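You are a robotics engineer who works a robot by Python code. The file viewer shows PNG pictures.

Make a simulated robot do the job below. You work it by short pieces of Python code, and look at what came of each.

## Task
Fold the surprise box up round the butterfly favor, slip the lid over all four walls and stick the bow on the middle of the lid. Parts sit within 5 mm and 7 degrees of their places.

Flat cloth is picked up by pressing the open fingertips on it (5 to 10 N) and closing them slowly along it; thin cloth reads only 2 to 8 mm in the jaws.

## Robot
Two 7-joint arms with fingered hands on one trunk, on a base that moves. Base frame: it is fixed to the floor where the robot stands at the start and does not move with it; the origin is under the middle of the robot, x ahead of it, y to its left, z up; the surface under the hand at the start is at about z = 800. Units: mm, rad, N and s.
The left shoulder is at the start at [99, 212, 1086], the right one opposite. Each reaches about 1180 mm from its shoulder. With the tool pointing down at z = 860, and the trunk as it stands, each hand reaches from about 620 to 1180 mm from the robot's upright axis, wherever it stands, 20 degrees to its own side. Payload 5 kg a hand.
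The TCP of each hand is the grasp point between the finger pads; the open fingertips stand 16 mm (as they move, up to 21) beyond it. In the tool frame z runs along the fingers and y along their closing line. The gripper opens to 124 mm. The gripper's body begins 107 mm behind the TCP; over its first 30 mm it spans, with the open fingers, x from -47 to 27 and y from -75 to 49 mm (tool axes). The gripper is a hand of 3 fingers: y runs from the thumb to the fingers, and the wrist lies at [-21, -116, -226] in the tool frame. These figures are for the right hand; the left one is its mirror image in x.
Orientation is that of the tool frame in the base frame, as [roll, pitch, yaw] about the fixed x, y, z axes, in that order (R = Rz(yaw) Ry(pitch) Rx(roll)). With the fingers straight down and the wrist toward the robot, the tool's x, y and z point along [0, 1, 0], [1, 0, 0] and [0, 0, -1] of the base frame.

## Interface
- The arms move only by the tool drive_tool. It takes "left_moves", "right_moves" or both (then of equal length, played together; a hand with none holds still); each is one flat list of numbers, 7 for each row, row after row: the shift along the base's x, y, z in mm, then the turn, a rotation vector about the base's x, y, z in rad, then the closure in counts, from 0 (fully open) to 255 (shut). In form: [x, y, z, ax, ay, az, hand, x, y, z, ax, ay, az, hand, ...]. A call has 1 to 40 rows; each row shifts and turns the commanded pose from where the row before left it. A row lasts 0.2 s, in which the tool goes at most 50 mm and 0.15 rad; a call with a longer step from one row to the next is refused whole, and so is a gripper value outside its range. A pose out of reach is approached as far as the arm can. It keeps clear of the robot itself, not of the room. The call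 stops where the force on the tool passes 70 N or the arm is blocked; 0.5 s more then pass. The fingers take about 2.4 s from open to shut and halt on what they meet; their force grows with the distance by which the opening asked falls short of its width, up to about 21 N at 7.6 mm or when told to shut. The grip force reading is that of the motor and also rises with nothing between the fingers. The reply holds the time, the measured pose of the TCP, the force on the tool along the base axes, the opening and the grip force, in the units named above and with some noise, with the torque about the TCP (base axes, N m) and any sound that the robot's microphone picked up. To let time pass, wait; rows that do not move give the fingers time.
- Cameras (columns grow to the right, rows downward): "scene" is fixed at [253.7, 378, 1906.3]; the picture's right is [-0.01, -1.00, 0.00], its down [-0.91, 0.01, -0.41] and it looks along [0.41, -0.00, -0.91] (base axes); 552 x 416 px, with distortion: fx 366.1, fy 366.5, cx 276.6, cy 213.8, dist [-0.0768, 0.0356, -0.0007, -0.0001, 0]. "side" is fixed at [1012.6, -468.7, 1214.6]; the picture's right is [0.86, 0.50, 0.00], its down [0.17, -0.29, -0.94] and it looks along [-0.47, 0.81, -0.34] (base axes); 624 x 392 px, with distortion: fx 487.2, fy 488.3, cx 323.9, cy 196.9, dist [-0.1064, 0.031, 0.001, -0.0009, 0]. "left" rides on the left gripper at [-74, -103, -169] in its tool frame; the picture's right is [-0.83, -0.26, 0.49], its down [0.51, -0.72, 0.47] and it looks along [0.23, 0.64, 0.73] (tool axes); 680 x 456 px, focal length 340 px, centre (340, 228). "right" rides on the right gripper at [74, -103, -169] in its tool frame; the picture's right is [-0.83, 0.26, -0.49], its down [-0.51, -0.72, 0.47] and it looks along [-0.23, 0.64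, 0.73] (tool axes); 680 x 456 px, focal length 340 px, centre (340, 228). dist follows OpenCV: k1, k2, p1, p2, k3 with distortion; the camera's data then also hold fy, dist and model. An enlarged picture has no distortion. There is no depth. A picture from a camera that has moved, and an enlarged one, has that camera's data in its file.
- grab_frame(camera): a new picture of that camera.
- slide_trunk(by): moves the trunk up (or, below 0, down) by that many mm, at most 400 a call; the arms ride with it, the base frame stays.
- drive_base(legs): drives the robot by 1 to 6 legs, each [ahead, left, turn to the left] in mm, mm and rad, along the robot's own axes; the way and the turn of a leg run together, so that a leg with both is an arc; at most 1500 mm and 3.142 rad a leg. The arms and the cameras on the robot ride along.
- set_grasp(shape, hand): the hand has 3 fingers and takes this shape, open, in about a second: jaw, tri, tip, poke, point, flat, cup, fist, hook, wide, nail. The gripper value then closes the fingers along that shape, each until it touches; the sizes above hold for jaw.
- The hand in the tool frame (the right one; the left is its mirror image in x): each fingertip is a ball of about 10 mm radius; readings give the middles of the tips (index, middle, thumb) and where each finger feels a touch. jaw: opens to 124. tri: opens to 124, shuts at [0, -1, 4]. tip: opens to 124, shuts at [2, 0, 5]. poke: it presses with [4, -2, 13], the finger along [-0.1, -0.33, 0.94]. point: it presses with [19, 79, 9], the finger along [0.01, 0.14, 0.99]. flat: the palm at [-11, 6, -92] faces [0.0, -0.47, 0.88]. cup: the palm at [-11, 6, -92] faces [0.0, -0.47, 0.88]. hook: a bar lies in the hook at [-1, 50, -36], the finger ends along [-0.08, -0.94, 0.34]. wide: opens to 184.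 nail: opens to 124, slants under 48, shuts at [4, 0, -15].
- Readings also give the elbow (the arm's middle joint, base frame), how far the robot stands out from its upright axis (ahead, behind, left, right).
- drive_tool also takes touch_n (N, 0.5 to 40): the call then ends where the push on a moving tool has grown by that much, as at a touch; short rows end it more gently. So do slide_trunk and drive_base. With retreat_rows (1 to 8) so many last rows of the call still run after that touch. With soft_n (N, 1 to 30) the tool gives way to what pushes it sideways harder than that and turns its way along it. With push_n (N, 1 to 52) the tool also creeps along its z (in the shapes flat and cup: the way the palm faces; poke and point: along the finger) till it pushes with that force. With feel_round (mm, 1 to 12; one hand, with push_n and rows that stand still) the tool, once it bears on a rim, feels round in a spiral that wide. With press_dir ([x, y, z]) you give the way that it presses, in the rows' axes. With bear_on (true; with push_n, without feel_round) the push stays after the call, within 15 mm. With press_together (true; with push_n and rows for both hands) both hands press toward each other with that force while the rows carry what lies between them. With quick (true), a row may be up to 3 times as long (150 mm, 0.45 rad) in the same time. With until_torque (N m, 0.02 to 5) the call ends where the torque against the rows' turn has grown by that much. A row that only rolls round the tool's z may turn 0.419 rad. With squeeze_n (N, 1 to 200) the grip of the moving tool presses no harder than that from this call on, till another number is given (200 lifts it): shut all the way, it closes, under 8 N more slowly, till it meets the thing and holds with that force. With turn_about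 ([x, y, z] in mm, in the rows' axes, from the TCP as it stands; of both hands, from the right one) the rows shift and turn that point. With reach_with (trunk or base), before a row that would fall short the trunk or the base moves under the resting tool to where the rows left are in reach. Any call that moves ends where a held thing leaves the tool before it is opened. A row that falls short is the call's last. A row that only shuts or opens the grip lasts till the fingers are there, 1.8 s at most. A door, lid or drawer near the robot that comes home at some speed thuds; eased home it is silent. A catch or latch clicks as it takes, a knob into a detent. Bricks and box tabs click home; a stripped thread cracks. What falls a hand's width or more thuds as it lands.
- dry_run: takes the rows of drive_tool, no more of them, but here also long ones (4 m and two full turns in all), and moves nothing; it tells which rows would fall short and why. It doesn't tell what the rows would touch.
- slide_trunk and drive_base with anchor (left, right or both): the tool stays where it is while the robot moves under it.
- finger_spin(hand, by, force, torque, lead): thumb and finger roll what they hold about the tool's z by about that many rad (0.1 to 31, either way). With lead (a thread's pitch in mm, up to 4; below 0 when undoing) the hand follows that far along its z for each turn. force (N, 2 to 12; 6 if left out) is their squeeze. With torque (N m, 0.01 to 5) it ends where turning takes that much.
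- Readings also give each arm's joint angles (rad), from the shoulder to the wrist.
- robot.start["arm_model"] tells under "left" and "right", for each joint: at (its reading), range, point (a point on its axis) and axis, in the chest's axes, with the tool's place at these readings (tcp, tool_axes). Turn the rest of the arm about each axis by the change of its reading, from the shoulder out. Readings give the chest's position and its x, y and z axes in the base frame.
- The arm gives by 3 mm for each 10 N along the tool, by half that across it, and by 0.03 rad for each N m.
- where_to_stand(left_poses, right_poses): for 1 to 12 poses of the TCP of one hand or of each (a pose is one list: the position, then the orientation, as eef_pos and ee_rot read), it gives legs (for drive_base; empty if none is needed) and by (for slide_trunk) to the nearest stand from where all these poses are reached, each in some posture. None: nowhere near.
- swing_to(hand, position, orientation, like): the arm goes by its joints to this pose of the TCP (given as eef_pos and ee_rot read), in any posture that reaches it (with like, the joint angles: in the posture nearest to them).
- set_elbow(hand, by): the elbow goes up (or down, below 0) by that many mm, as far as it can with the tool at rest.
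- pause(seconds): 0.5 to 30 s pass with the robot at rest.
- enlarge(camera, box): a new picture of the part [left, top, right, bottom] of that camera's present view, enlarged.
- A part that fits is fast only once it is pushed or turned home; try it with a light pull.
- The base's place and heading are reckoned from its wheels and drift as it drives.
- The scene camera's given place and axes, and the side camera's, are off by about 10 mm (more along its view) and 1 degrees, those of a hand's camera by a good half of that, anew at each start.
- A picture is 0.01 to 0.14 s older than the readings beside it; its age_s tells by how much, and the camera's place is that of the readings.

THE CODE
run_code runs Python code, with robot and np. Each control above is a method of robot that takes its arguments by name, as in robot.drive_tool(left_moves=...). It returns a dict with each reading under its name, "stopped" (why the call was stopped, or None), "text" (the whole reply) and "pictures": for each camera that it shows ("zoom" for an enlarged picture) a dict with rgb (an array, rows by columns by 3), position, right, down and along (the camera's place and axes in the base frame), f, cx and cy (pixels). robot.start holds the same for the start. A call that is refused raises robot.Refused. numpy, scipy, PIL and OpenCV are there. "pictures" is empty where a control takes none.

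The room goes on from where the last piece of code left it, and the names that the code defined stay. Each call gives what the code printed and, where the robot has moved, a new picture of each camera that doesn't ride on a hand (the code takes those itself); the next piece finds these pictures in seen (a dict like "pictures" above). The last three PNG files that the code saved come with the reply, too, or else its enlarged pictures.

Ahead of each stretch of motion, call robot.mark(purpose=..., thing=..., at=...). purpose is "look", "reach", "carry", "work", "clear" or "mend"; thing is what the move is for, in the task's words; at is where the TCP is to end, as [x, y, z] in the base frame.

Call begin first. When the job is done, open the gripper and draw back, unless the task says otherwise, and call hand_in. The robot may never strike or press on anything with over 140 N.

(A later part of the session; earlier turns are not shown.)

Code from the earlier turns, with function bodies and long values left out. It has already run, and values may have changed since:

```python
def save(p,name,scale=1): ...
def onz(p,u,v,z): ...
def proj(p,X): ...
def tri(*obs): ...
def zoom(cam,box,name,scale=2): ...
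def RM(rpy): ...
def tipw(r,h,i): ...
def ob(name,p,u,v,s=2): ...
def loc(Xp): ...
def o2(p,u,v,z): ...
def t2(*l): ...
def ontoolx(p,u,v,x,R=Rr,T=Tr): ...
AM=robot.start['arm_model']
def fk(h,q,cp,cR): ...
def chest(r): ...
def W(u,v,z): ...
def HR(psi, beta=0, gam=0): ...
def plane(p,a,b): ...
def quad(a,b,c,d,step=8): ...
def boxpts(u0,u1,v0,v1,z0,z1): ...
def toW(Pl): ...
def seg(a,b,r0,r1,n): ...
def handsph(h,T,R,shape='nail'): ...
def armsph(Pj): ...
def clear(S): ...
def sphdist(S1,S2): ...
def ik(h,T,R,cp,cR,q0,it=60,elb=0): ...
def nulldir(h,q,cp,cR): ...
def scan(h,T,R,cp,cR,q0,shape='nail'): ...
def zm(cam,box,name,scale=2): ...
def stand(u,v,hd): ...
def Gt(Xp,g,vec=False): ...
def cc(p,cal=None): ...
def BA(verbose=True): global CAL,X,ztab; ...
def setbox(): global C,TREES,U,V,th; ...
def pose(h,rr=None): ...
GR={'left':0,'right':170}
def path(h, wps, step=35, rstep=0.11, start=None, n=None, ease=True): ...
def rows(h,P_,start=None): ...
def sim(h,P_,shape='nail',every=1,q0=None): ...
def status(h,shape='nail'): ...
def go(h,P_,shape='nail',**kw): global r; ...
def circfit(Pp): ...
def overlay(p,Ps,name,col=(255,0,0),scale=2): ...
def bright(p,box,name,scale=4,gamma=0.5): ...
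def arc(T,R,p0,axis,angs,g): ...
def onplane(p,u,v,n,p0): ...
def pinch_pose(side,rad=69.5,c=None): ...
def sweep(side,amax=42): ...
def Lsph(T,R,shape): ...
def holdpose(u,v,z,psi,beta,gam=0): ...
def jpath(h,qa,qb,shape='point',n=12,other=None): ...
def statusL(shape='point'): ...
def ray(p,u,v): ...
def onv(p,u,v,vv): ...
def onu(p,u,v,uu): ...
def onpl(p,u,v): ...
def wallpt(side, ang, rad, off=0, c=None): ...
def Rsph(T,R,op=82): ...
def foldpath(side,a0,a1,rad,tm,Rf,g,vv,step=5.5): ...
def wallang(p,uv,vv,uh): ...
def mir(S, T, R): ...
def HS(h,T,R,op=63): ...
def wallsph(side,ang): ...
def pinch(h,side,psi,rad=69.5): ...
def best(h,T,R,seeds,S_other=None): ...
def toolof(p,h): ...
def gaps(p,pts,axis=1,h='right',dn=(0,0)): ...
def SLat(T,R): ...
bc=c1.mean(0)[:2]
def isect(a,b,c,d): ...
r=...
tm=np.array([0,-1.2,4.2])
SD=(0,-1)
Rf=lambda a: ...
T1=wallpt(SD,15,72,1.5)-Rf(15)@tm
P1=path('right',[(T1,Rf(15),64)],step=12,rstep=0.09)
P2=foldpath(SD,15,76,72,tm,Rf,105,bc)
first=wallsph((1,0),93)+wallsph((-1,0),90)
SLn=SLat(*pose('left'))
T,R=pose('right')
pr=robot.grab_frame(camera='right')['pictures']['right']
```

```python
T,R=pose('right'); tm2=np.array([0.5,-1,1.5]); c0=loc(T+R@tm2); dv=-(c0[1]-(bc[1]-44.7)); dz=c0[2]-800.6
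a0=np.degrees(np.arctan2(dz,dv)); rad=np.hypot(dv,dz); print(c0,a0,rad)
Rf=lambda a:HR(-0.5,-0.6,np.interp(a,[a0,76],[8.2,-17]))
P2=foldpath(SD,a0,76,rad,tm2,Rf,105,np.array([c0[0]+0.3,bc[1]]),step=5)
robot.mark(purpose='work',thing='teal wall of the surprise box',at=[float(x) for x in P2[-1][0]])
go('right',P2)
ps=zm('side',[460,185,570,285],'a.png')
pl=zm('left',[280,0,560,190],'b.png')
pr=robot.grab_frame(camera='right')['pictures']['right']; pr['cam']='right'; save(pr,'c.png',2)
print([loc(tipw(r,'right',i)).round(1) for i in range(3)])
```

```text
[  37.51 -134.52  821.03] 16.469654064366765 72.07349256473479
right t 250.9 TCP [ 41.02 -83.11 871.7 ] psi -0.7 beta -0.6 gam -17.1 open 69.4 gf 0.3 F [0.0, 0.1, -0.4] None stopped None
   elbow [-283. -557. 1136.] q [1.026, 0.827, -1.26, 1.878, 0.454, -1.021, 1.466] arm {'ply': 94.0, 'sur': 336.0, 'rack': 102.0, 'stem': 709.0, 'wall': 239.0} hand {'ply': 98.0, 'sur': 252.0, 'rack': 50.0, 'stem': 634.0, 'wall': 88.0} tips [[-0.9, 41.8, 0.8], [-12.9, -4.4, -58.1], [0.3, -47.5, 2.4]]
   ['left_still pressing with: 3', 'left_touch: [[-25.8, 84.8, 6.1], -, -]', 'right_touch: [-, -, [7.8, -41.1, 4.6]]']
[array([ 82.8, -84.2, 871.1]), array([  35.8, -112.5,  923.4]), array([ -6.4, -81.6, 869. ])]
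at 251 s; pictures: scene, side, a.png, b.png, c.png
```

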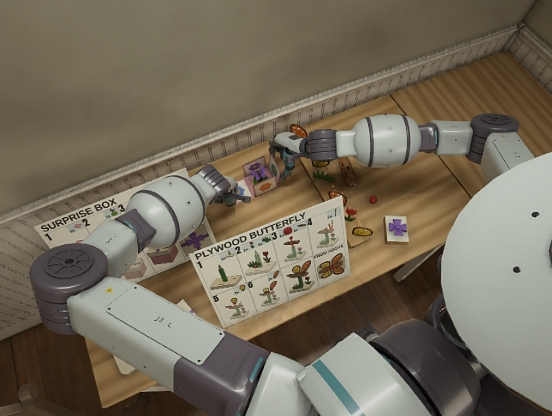

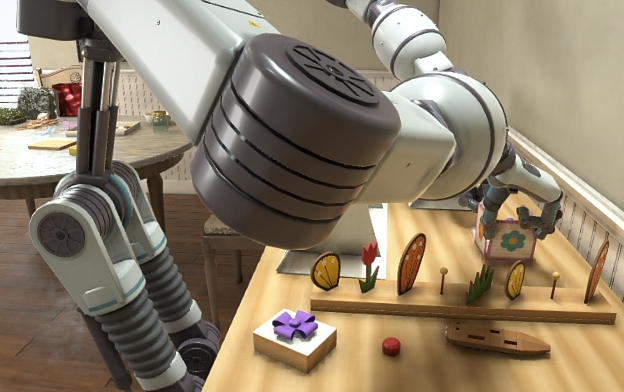

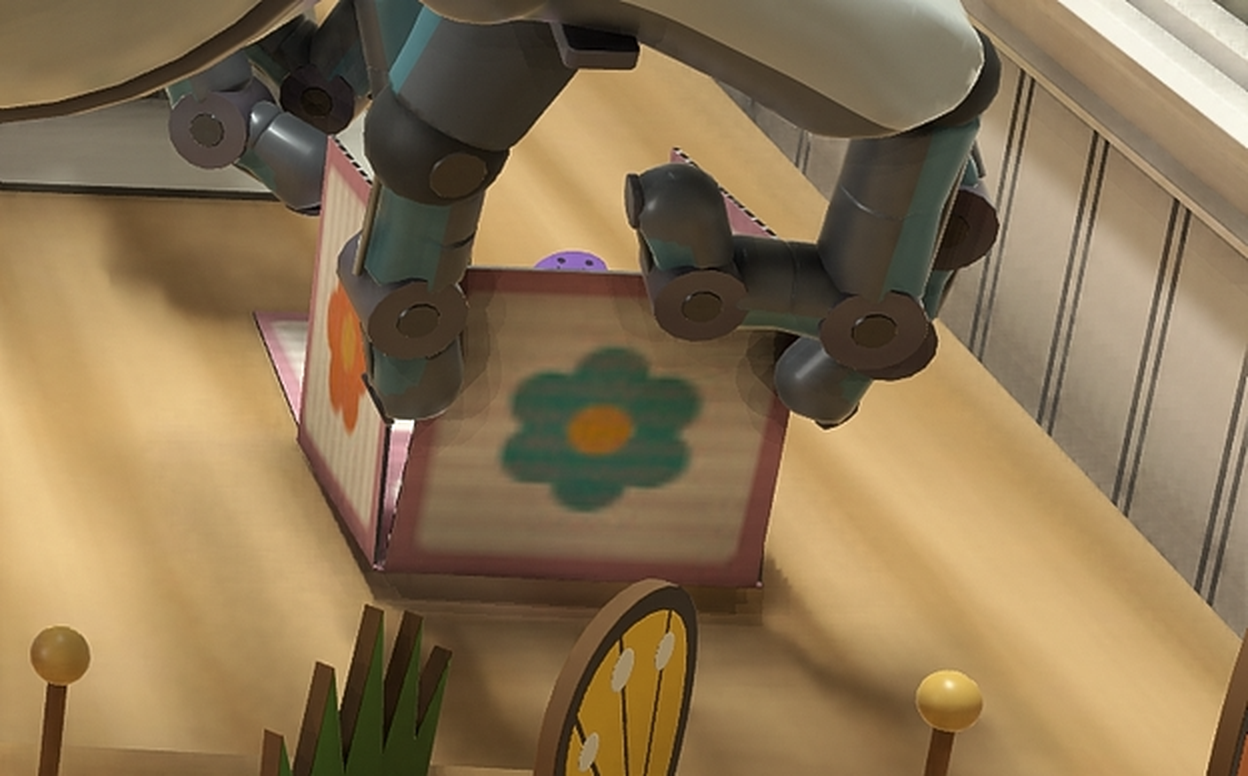

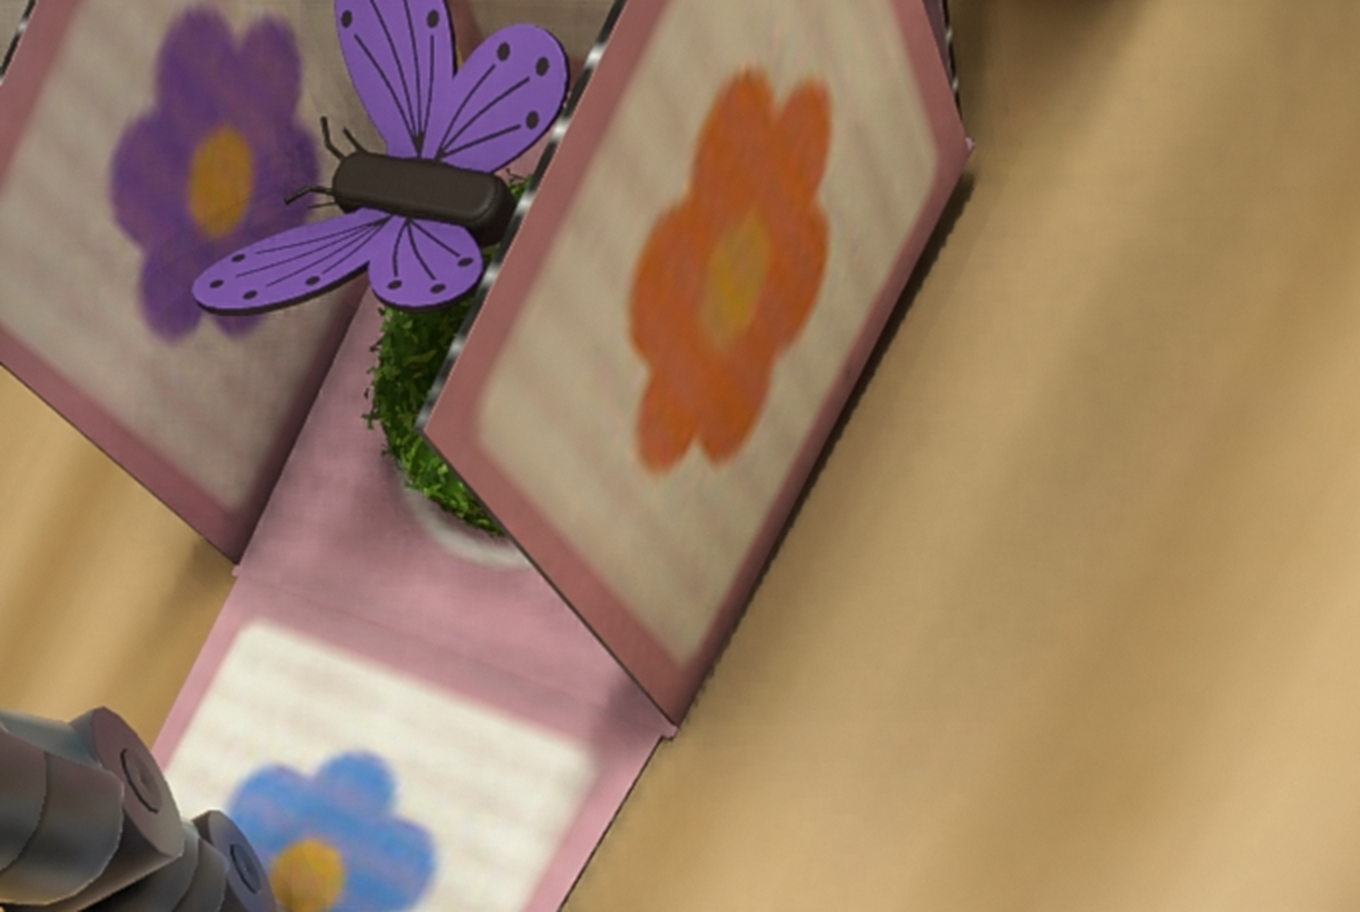

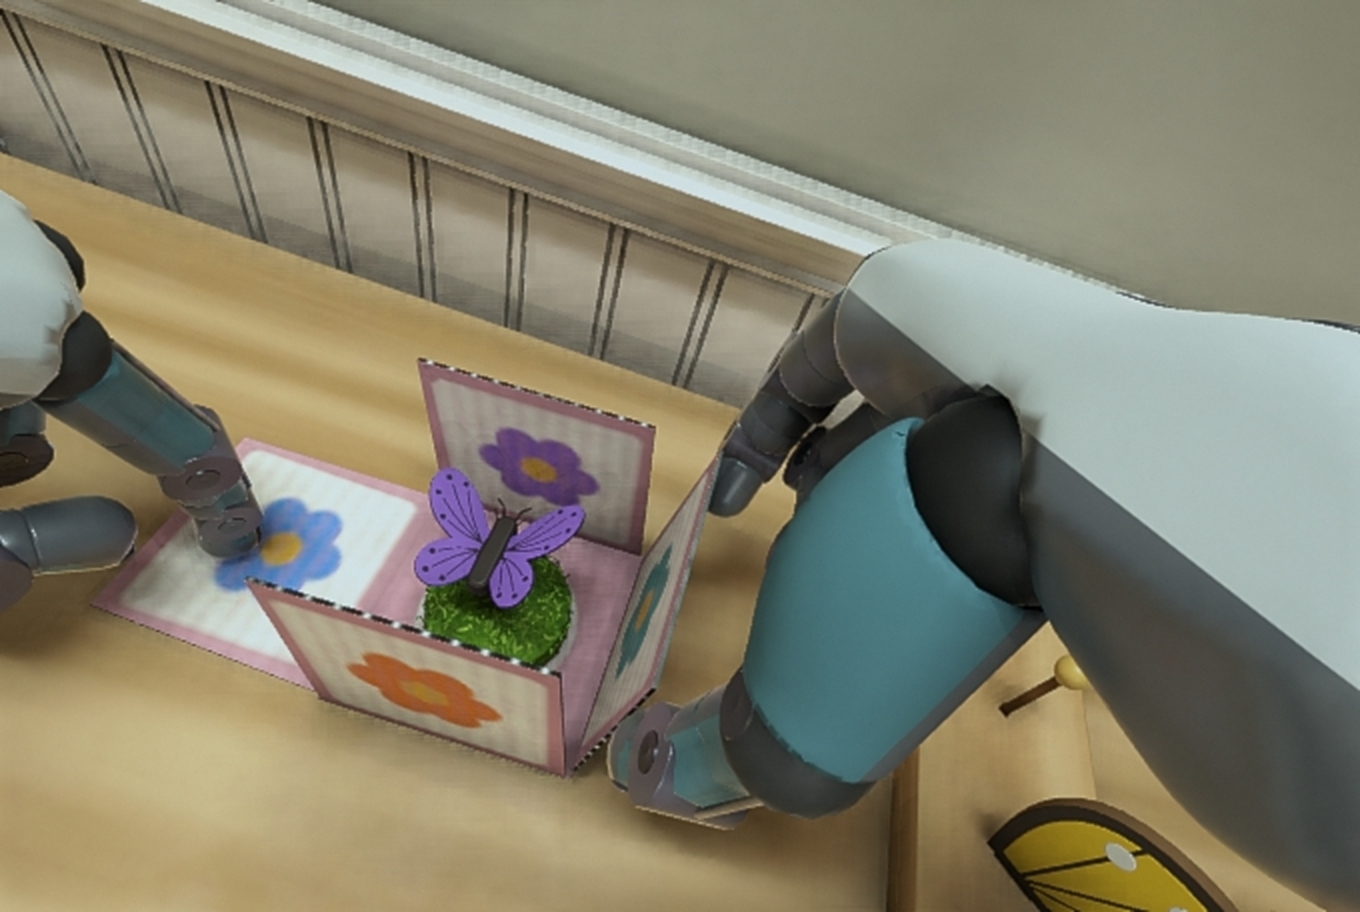

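```python
print(AM['right']['range'])
TB=np.array([-0.1,-56.9,3.1]); TB105=np.array([0.3,-47.5,2.4])
def thp(a,rad,u,gam,off=10.6,psi=0,beta=0,g=64,tb=TB):
    R=HR(psi,beta,gam); return (wallpt(SD,a,rad,off,np.array([u,bc[1]]))-R@tb,R,g)
wp=[thp(70,63,3,-24,psi=2,g=85,tb=(TB+TB105)/2),thp(67,66,24,-29,psi=6),thp(74,68,38,-28,psi=8),thp(87,68,39,-26,psi=8),thp(100,68,39,-24,psi=8)]
P3=path('right',wp,step=7,rstep=0.06)
for T,R,g in P3+[thp(113,68,39,-24,psi=8)]:
    S=HS('right',T,R,92); c=clear(S)
    print(loc(T+R@TB).round(1),g,c['rack'],c['wall'],'first %.1f'%sphdist(S,first),'left %.0f'%sphdist(S,SLn))
sim('right',P3+[thp(113,68,39,-24,psi=8)],every=4)
print(robot.dry_run(right_moves=rows('right',P3))['text'])
```

```text
[[-1.15192, 2.96706], [-0.40143, 2.56563], [-2.56563, 2.56563], [0.03491, 2.51327], [-2.86234, 2.86234], [-2.00713, 2.00713], [-3.00197, 3.00197]]
[-14.1 -85.2 865. ] 102 45.0 82.0 first 13.5 left 122
[-11.7 -89.2 861.6] 98 38.0 79.0 first 16.9 left 131
[ -8.6 -93.1 858.5] 93 31.0 75.0 first 20.0 left 140
[ -4.7 -96.1 856.2] 89 23.0 72.0 first 23.0 left 150
[ -0.1 -97.4 855.8] 83 18.0 67.0 first 24.8 left 158
[  6.1 -98.4 856. ] 78 13.0 60.0 first 27.4 left 161
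[ 13.3 -99.4 856.4] 73 9.0 53.0 first 31.2 left 161
[  20.6 -100.4  856.9] 67 7.0 45.0 first 35.9 left 161
[  27.2 -100.8  857.8] 64 8.0 39.0 first 40.4 left 161
[ 34.  -98.3 860.2] 64 12.0 31.0 first 43.5 left 159
[ 37.9 -94.6 862.9] 64 18.0 27.0 first 42.1 left 155
[ 38.6 -89.4 865.2] 64 25.0 27.0 first 38.6 left 150
[ 38.9 -83.1 867.2] 64 32.0 26.0 first 35.1 left 143
[ 39.  -77.5 868.3] 64 38.0 27.0 first 32.6 left 138
[ 39.  -72.4 868.9] 64 43.0 26.0 first 30.2 left 133
[ 39.  -67.9 869.3] 64 48.0 27.0 first 28.0 left 128
[ 39.  -64.  869.4] 64 51.0 27.0 first 26.5 left 124
[ 39.  -48.6 867.3] 64 61.0 27.0 first 18.2 left 109
0 [ 43. -86. 868.] True elb [-286. -561. 1140.] ply 101.0 hand rack 45.0 [ 1.02  0.84 -1.26  1.87  0.47 -0.98  1.46]
4 [ 57. -96. 859.] True elb [-296. -574. 1143.] rack 95.0 hand rack 18.0 [ 1.01  0.87 -1.25  1.8   0.56 -0.79  1.4 ]
8 [ 84. -96. 861.] True elb [-285. -571. 1154.] rack 108.0 hand rack 8.0 [ 1.05  0.87 -1.28  1.69  0.74 -0.62  1.24]
12 [ 95. -77. 870.] True elb [-267. -553. 1158.] rack 117.0 hand wall 30.0 [ 1.1   0.82 -1.3   1.67  0.76 -0.67  1.2 ]
16 [ 96. -57. 872.] True elb [-256. -537. 1154.] rack 116.0 hand wall 31.0 [ 1.12  0.79 -1.31  1.67  0.71 -0.74  1.23]
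17 [ 96. -42. 870.] True elb [-251. -526. 1149.] rack 111.0 hand wall 31.0 [ 1.12  0.76 -1.31  1.66  0.69 -0.75  1.24]
every row is in reach
right fingertips at the last pose, as now bent (base frame): [[1001.0, 439.0, 871.0], [981.0, 384.0, 920.0], [925.0, 392.0, 869.0]]
at 251 s; pictures: scene, side
```

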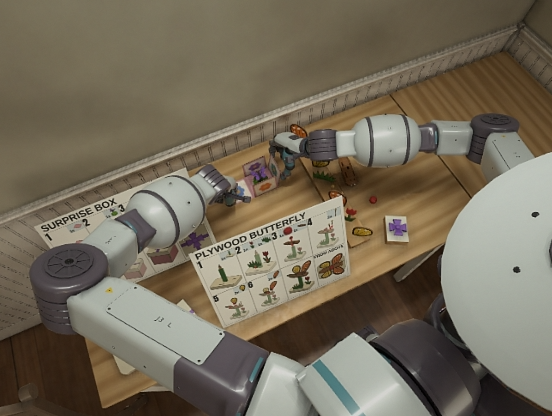

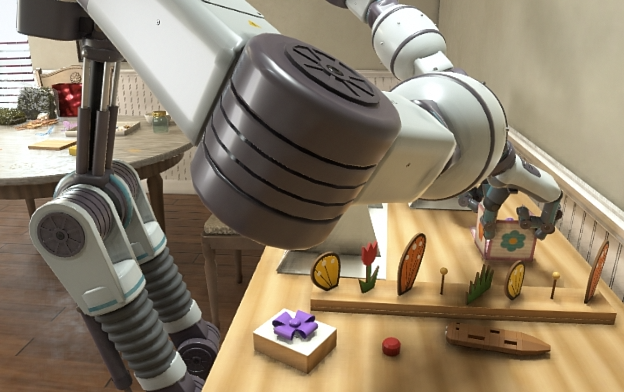

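```python
wp=[thp(73,63,4,-19,psi=2,g=105,tb=TB105),thp(70,66,23,-21,psi=5,g=80,tb=0.6*TB+0.4*TB105),thp(76,68,36,-22,psi=8),thp(88,68,37,-23,psi=8),thp(100,67,37,-24,psi=8)]
P3=path('right',wp,step=7,rstep=0.06)
print(min(clear(HS('right',T,R,92))['rack'] for T,R,g in P3),min(sphdist(HS('right',T,R,85),first) for T,R,g in P3),len(P3))
robot.mark(purpose='work',thing='teal wall of the surprise box',at=[float(x) for x in P3[-1][0]])
go('right',P3)
ps=zm('side',[460,185,570,285],'a.png')
pl=zm('left',[280,0,560,190],'b.png')
pr=zm('right',[130,190,400,420],'c.png')
print([loc(tipw(r,'right',i)).round(1) for i in range(3)])
```

```text
24.0 12.590240312134155 16
right t 252.0 TCP [ 43.87 -89.21 863.2 ] psi 0.9 beta -0.3 gam -17.9 open 74.3 gf 0.1 F [0.4, -0.2, -0.3] None stopped stopped in row 4 (right hand): the held thing left the tool; the commanded pose is now the measured one
   elbow [-288. -566. 1142.] q [1.019, 0.841, -1.26, 1.855, 0.482, -0.958, 1.429] arm {'ply': 105.0, 'sur': 346.0, 'rack': 99.0, 'stem': 722.0, 'wall': 233.0} hand {'ply': 106.0, 'sur': 261.0, 'rack': 41.0, 'stem': 645.0, 'wall': 84.0} tips [[-0.3, 46.7, 4.2], [-12.5, -4.5, -56.9], [0.3, -47.5, 2.4]]
   ['left_still pressing with: 3', 'left_touch: [[-25.7, 86.2, 6.9], -, -]', 'stopped in row 4 (right hand): the held thing left the tool; the commanded pose is now the measured one']
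[array([ 90.6, -87.5, 859.4]), array([  39.5, -118.7,  913.5]), array([ -3.6, -88.9, 860.8])]
at 252 s; pictures: scene, side, a.png, b.png, c.png
```

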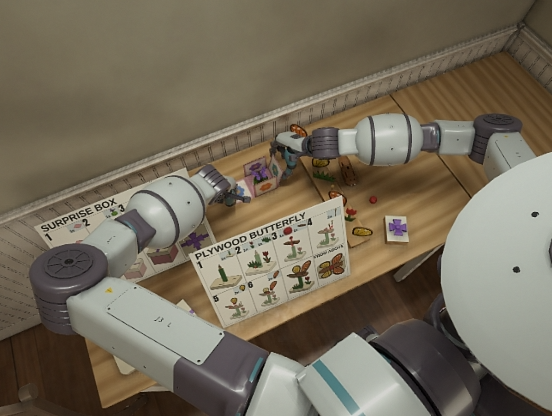

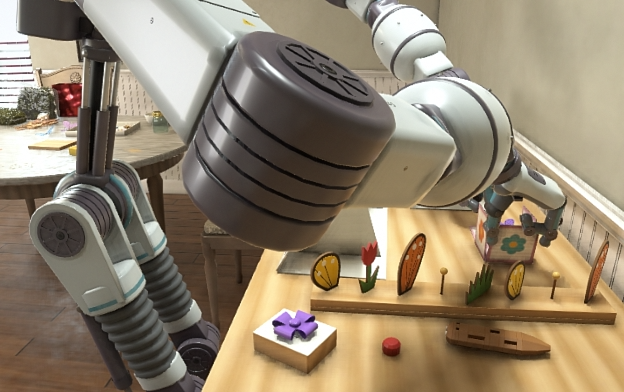

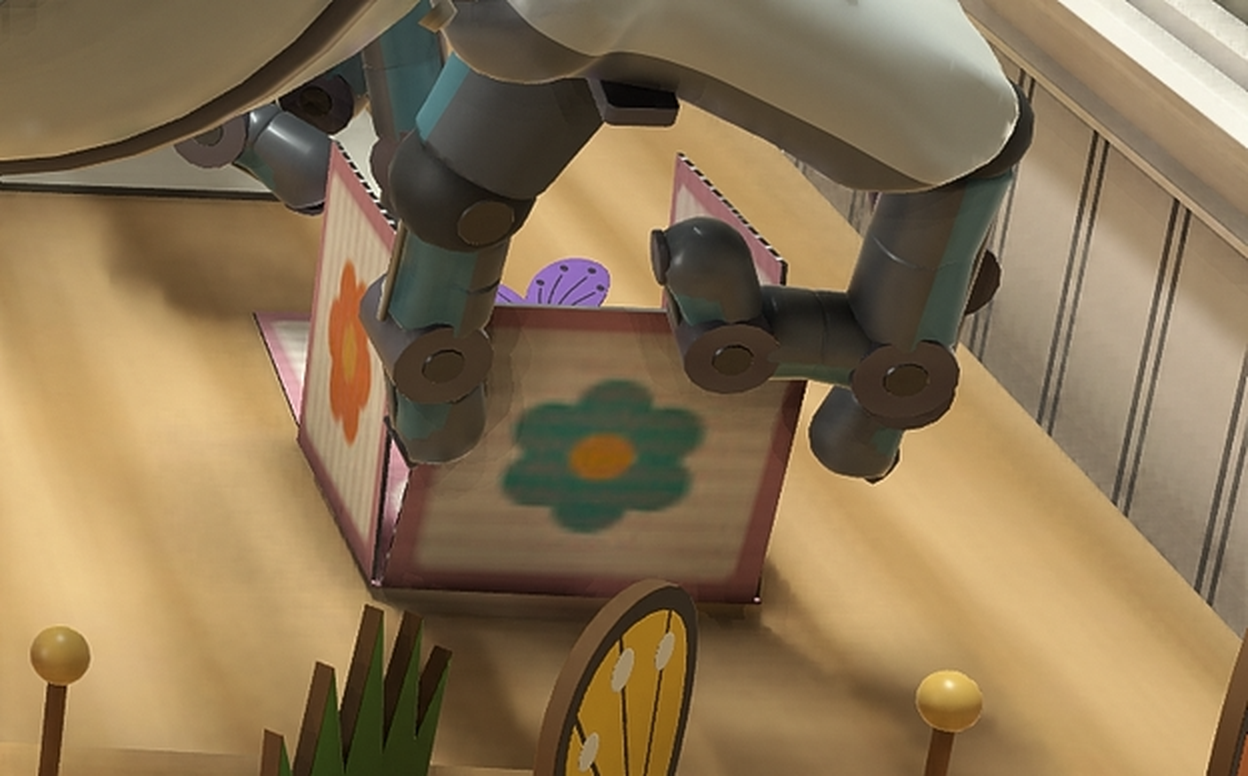

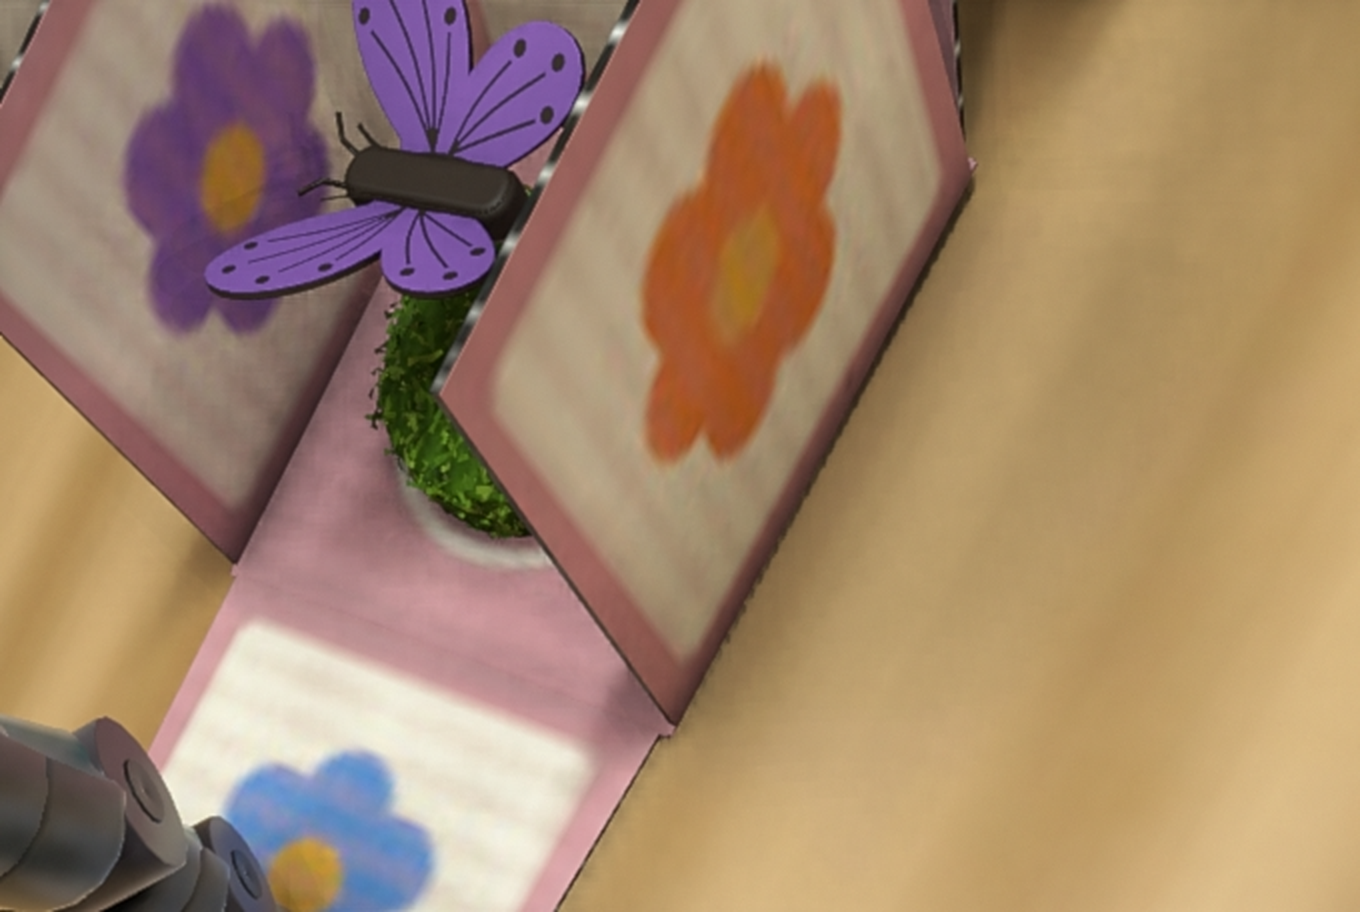

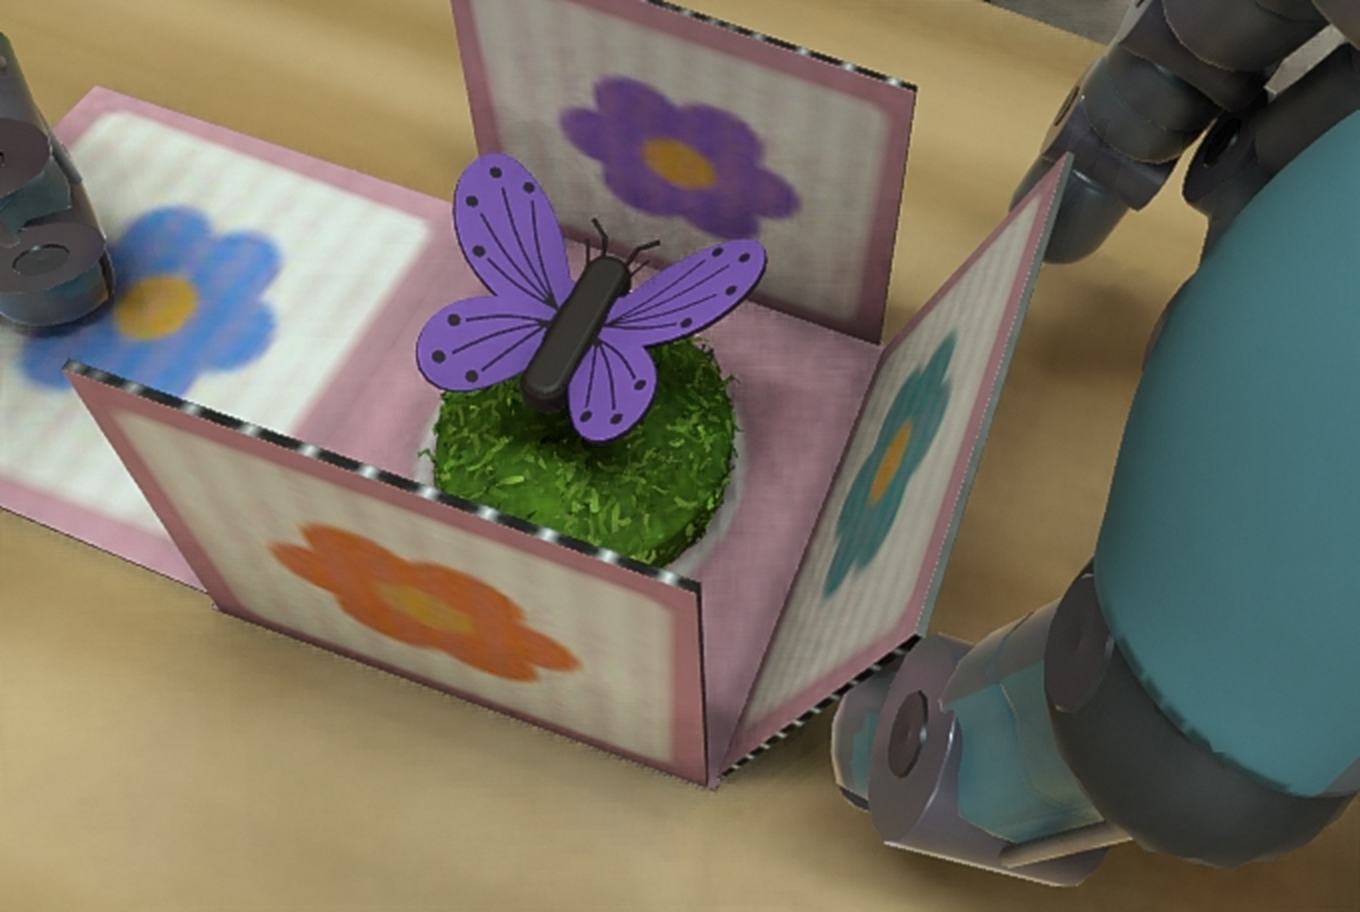

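```python
GR['right']=103
pr2=zm('right',[280,195,370,275],'c.png')
ps2=zm('side',[505,200,545,235],'a.png')
for nm,a,b in (('purple near top',(785,262),(914,88)),('orange far top',(334,141),(66,366)),('hinge orange/teal',(376,584),(714,790)),('hinge purple/teal',(757,601),(884,346)),('hinge orange/blue',(299,438),(213,607))):
    X,res=t2((ps,*a),(pr,*b)); print(nm,loc(X).round(1),res)
print('side only: purple near',onv(ps,785,262,bc[1]-40.75+3),'far',onv(ps,680,153,bc[1]+40.75+3),'orange far',onv(ps,334,141,bc[1]+40.75+3))
for nm,uv,z in (('pn',(914,88),889),('on',(698,585),889),('of',(66,366),886.5),('tp',(1070,153),886),('to',(918,634),886),('h1',(714,790),803.5),('h2',(884,346),803.5)):
    print(nm,loc(o2(pr,*uv,z)).round(1))
```

```text
purple near top [ 79.7 -55.8 888.3] [0.2 0.2]
orange far top [ -6.   26.7 884.8] [0.1 0.1]
hinge orange/teal [ -6.9 -63.2 803.4] [0.5 0.5]
hinge purple/teal [ 83.5 -63.4 803.3] [0.3 0.3]
hinge orange/blue [ -6.1  27.7 800. ] [0.4 0.4]
side only: purple near [ 78.56 -58.46 889.15] far [ 79.41  23.04 885.85] orange far [ -7.07  23.04 886.07]
pn [ 79.4 -55.9 889. ]
on [ -6.3 -55.4 889. ]
of [ -6.5  25.7 886.5]
tp [ 80.1 -83.  886. ]
to [ -1.8 -82.4 886. ]
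h1 [ -7.4 -63.2 803.5]
h2 [ 83.8 -63.4 803.5]
at 252 s; pictures: c.png, a.png
```

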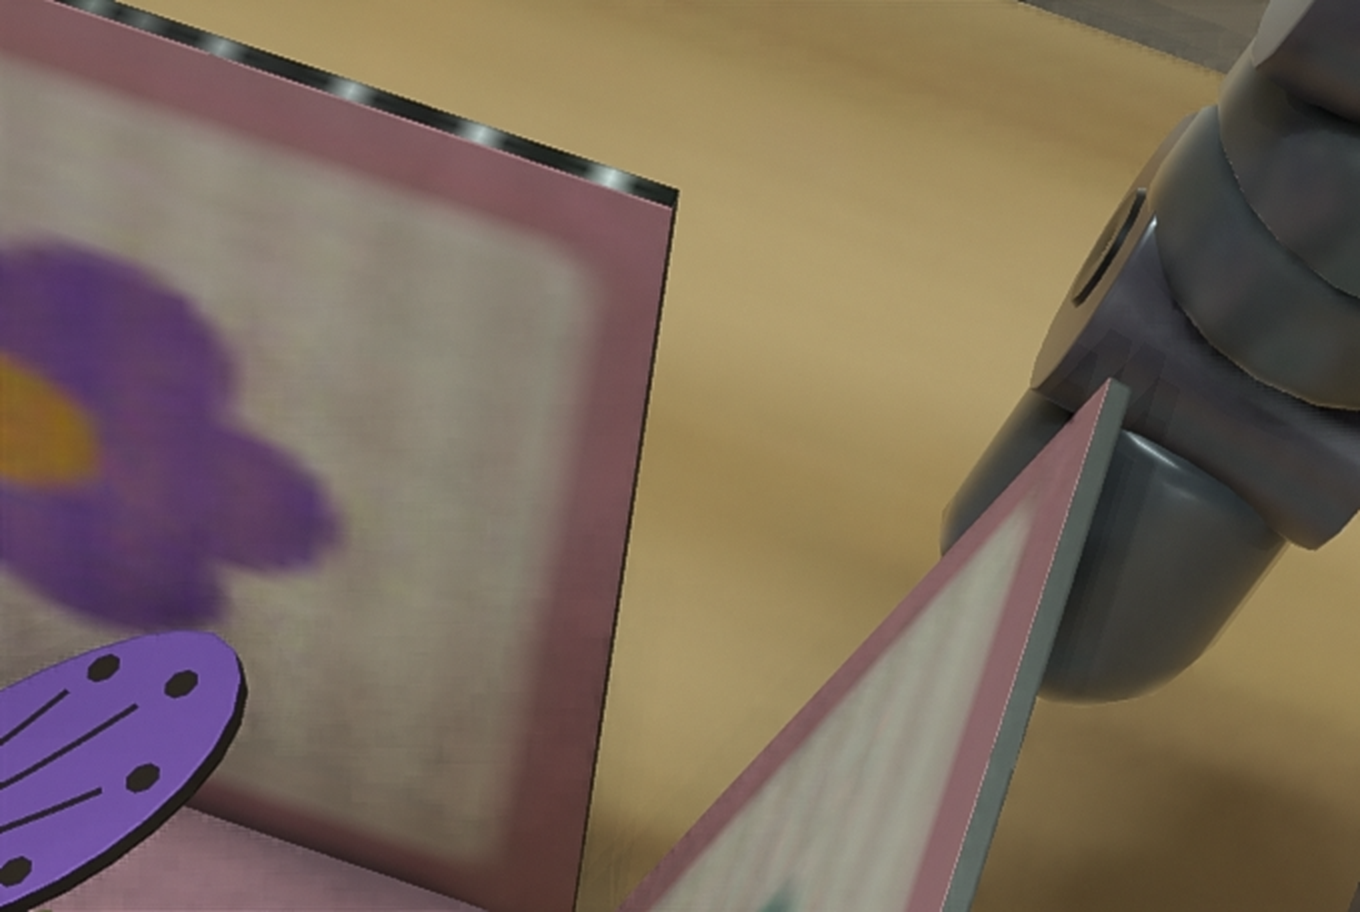

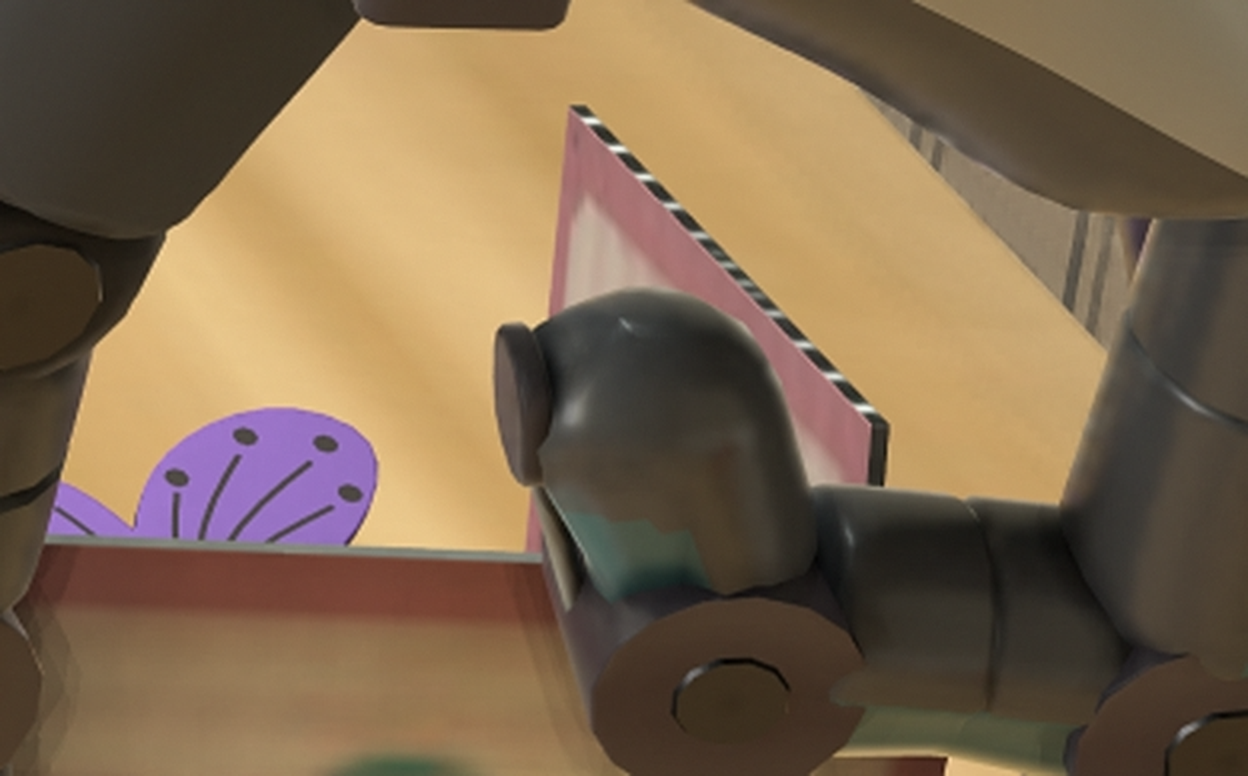

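```python
wp=[thp(73,62,10,-20,psi=3,g=88,tb=0.4*TB+0.6*TB105),thp(72,64,25,-22,psi=5,g=64),thp(78,65,36,-24,psi=8),thp(87,65,37,-25,psi=8),thp(96,65,37,-25,psi=8)]
P3=path('right',wp,step=7,rstep=0.06)
print(min(clear(HS('right',T,R,92))['rack'] for T,R,g in P3),len(P3),[g for T,R,g in P3])
robot.mark(purpose='work',thing='teal wall of the surprise box',at=[float(x) for x in P3[-1][0]])
go('right',P3)
ps=zm('side',[460,185,570,285],'a.png')
pl=zm('left',[280,0,560,190],'b.png')
pr=zm('right',[150,230,420,456],'c.png')
print([loc(tipw(r,'right',i)).round(1) for i in range(3)])
```

```text
23.0 13 [100, 96, 91, 85, 78, 70, 64, 64, 64, 64, 64, 64, 64]
right t 255.1 TCP [ 94.36 -62.25 867.5 ] psi 8.1 beta 0.2 gam -24.8 open 92.2 gf 0.1 F [0.3, -0.6, -0.2] None stopped None
   elbow [-263. -540. 1146.] q [1.087, 0.794, -1.278, 1.672, 0.724, -0.724, 1.203] arm {'ply': 153.0, 'sur': 348.0, 'rack': 111.0, 'stem': 752.0, 'wall': 165.0} hand {'ply': 175.0, 'sur': 262.0, 'rack': 43.0, 'stem': 671.0, 'wall': 31.0} tips [[0.8, 56.5, 4.8], [-12.5, -4.5, -56.9], [0.2, -56.6, 2.6]]
   ['left_still pressing with: 3', 'left_touch: [[-25.6, 85.1, 6.5], -, -]']
[array([149.9, -51.6, 863.3]), array([ 95. , -97.7, 913.9]), array([ 38.1, -69. , 865.4])]
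at 255 s; pictures: scene, side, a.png, b.png, c.png
```

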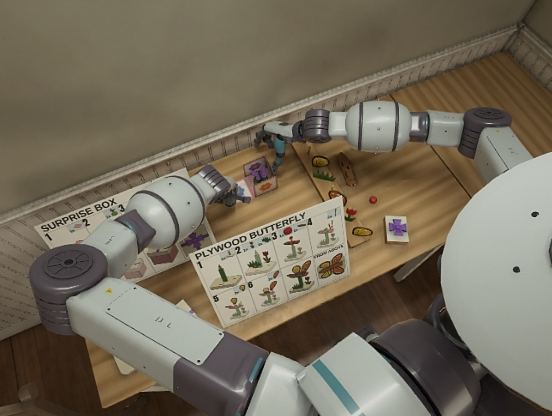

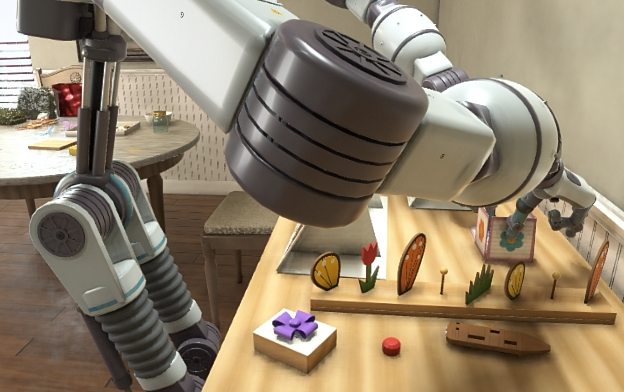

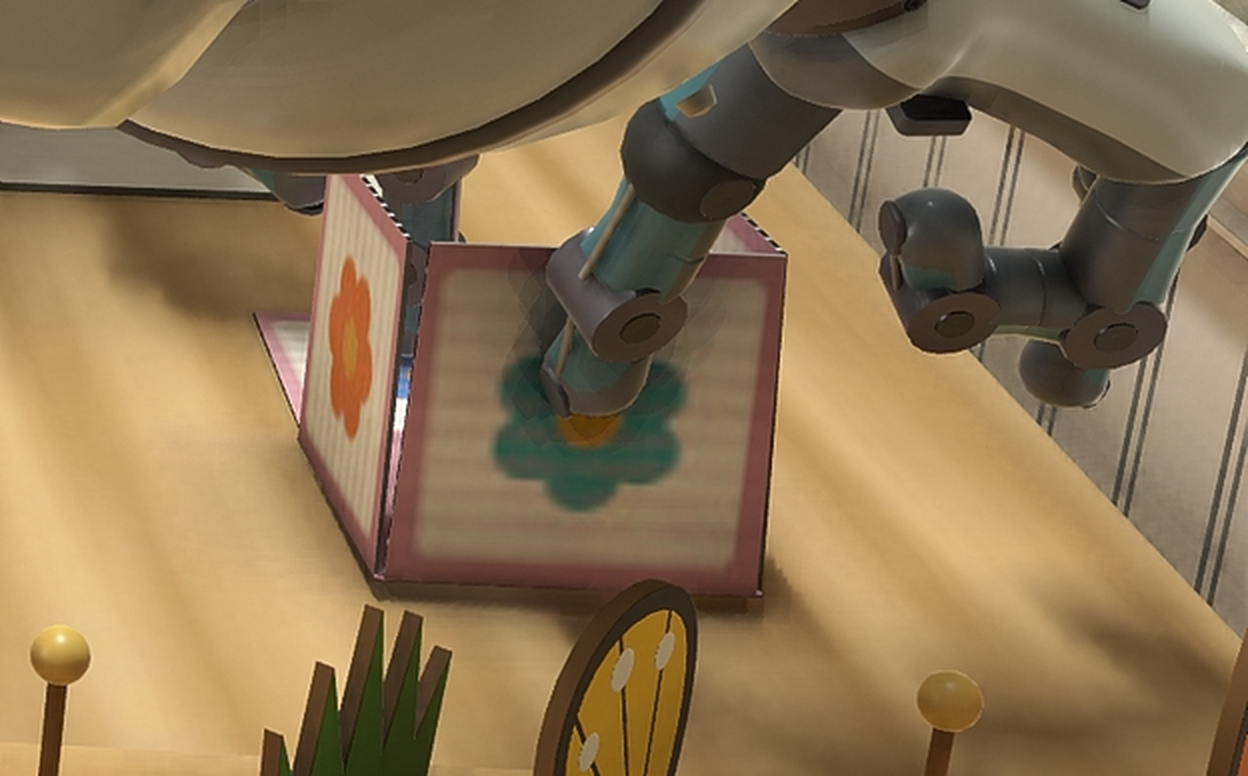

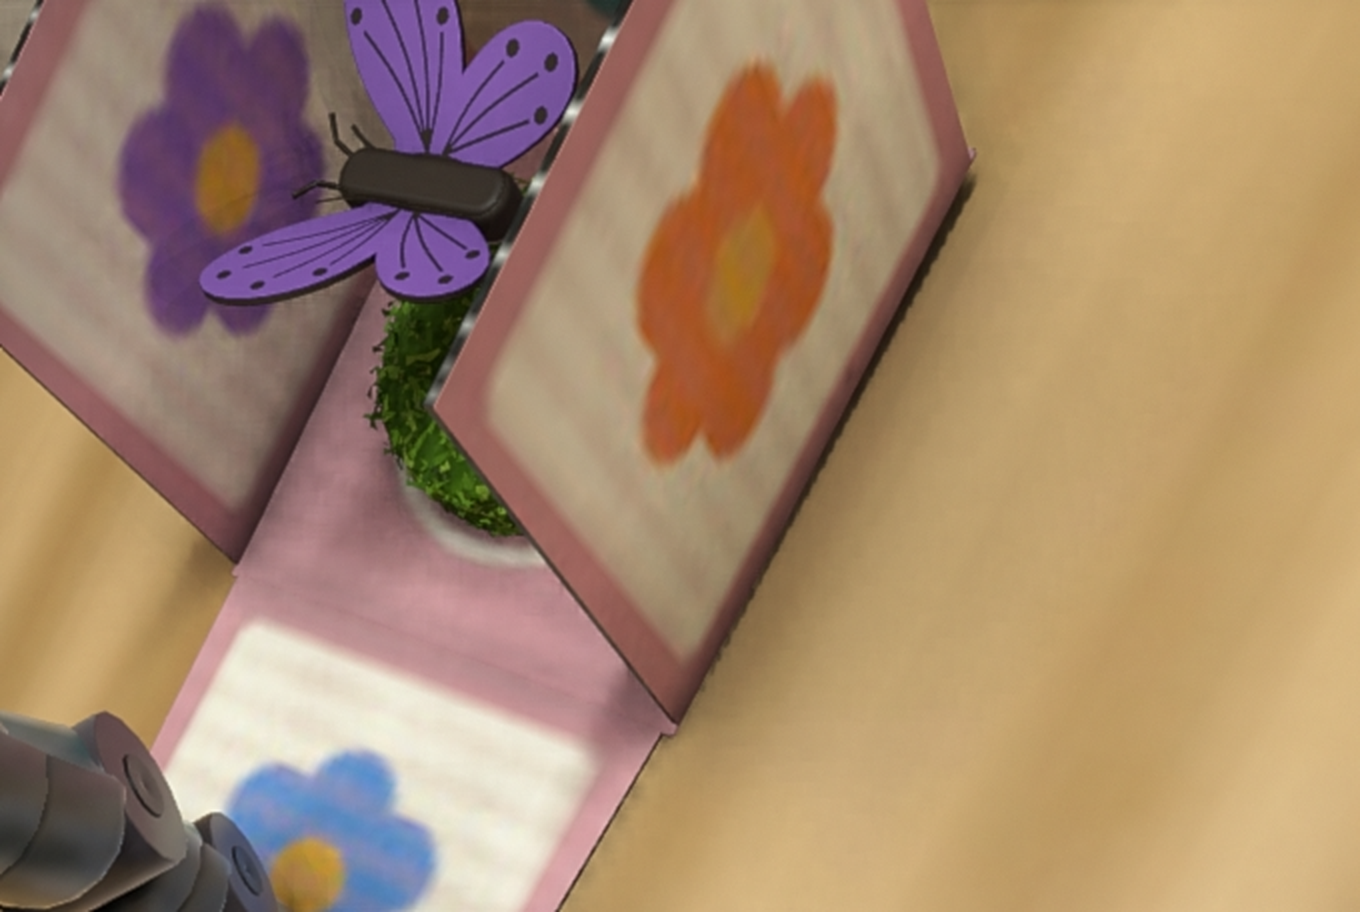

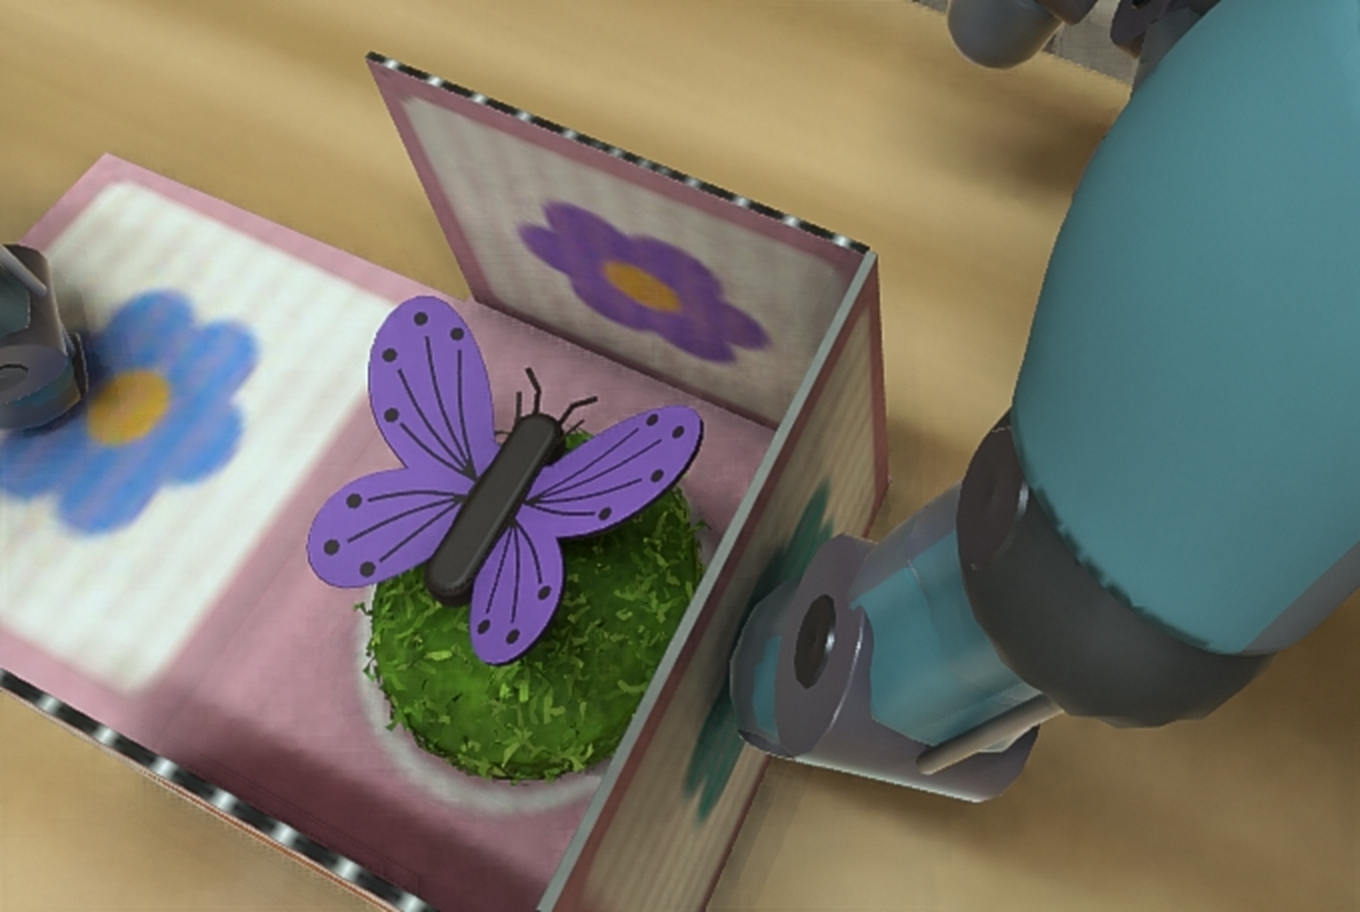

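```python
pr2=zm('right',[300,260,345,300],'c.png')
ps2=zm('side',[520,208,540,226],'a.png')
sc=zm('scene',[235,140,295,200],'b.png')
```

```text
at 255 s; pictures: c.png, a.png, b.png
```

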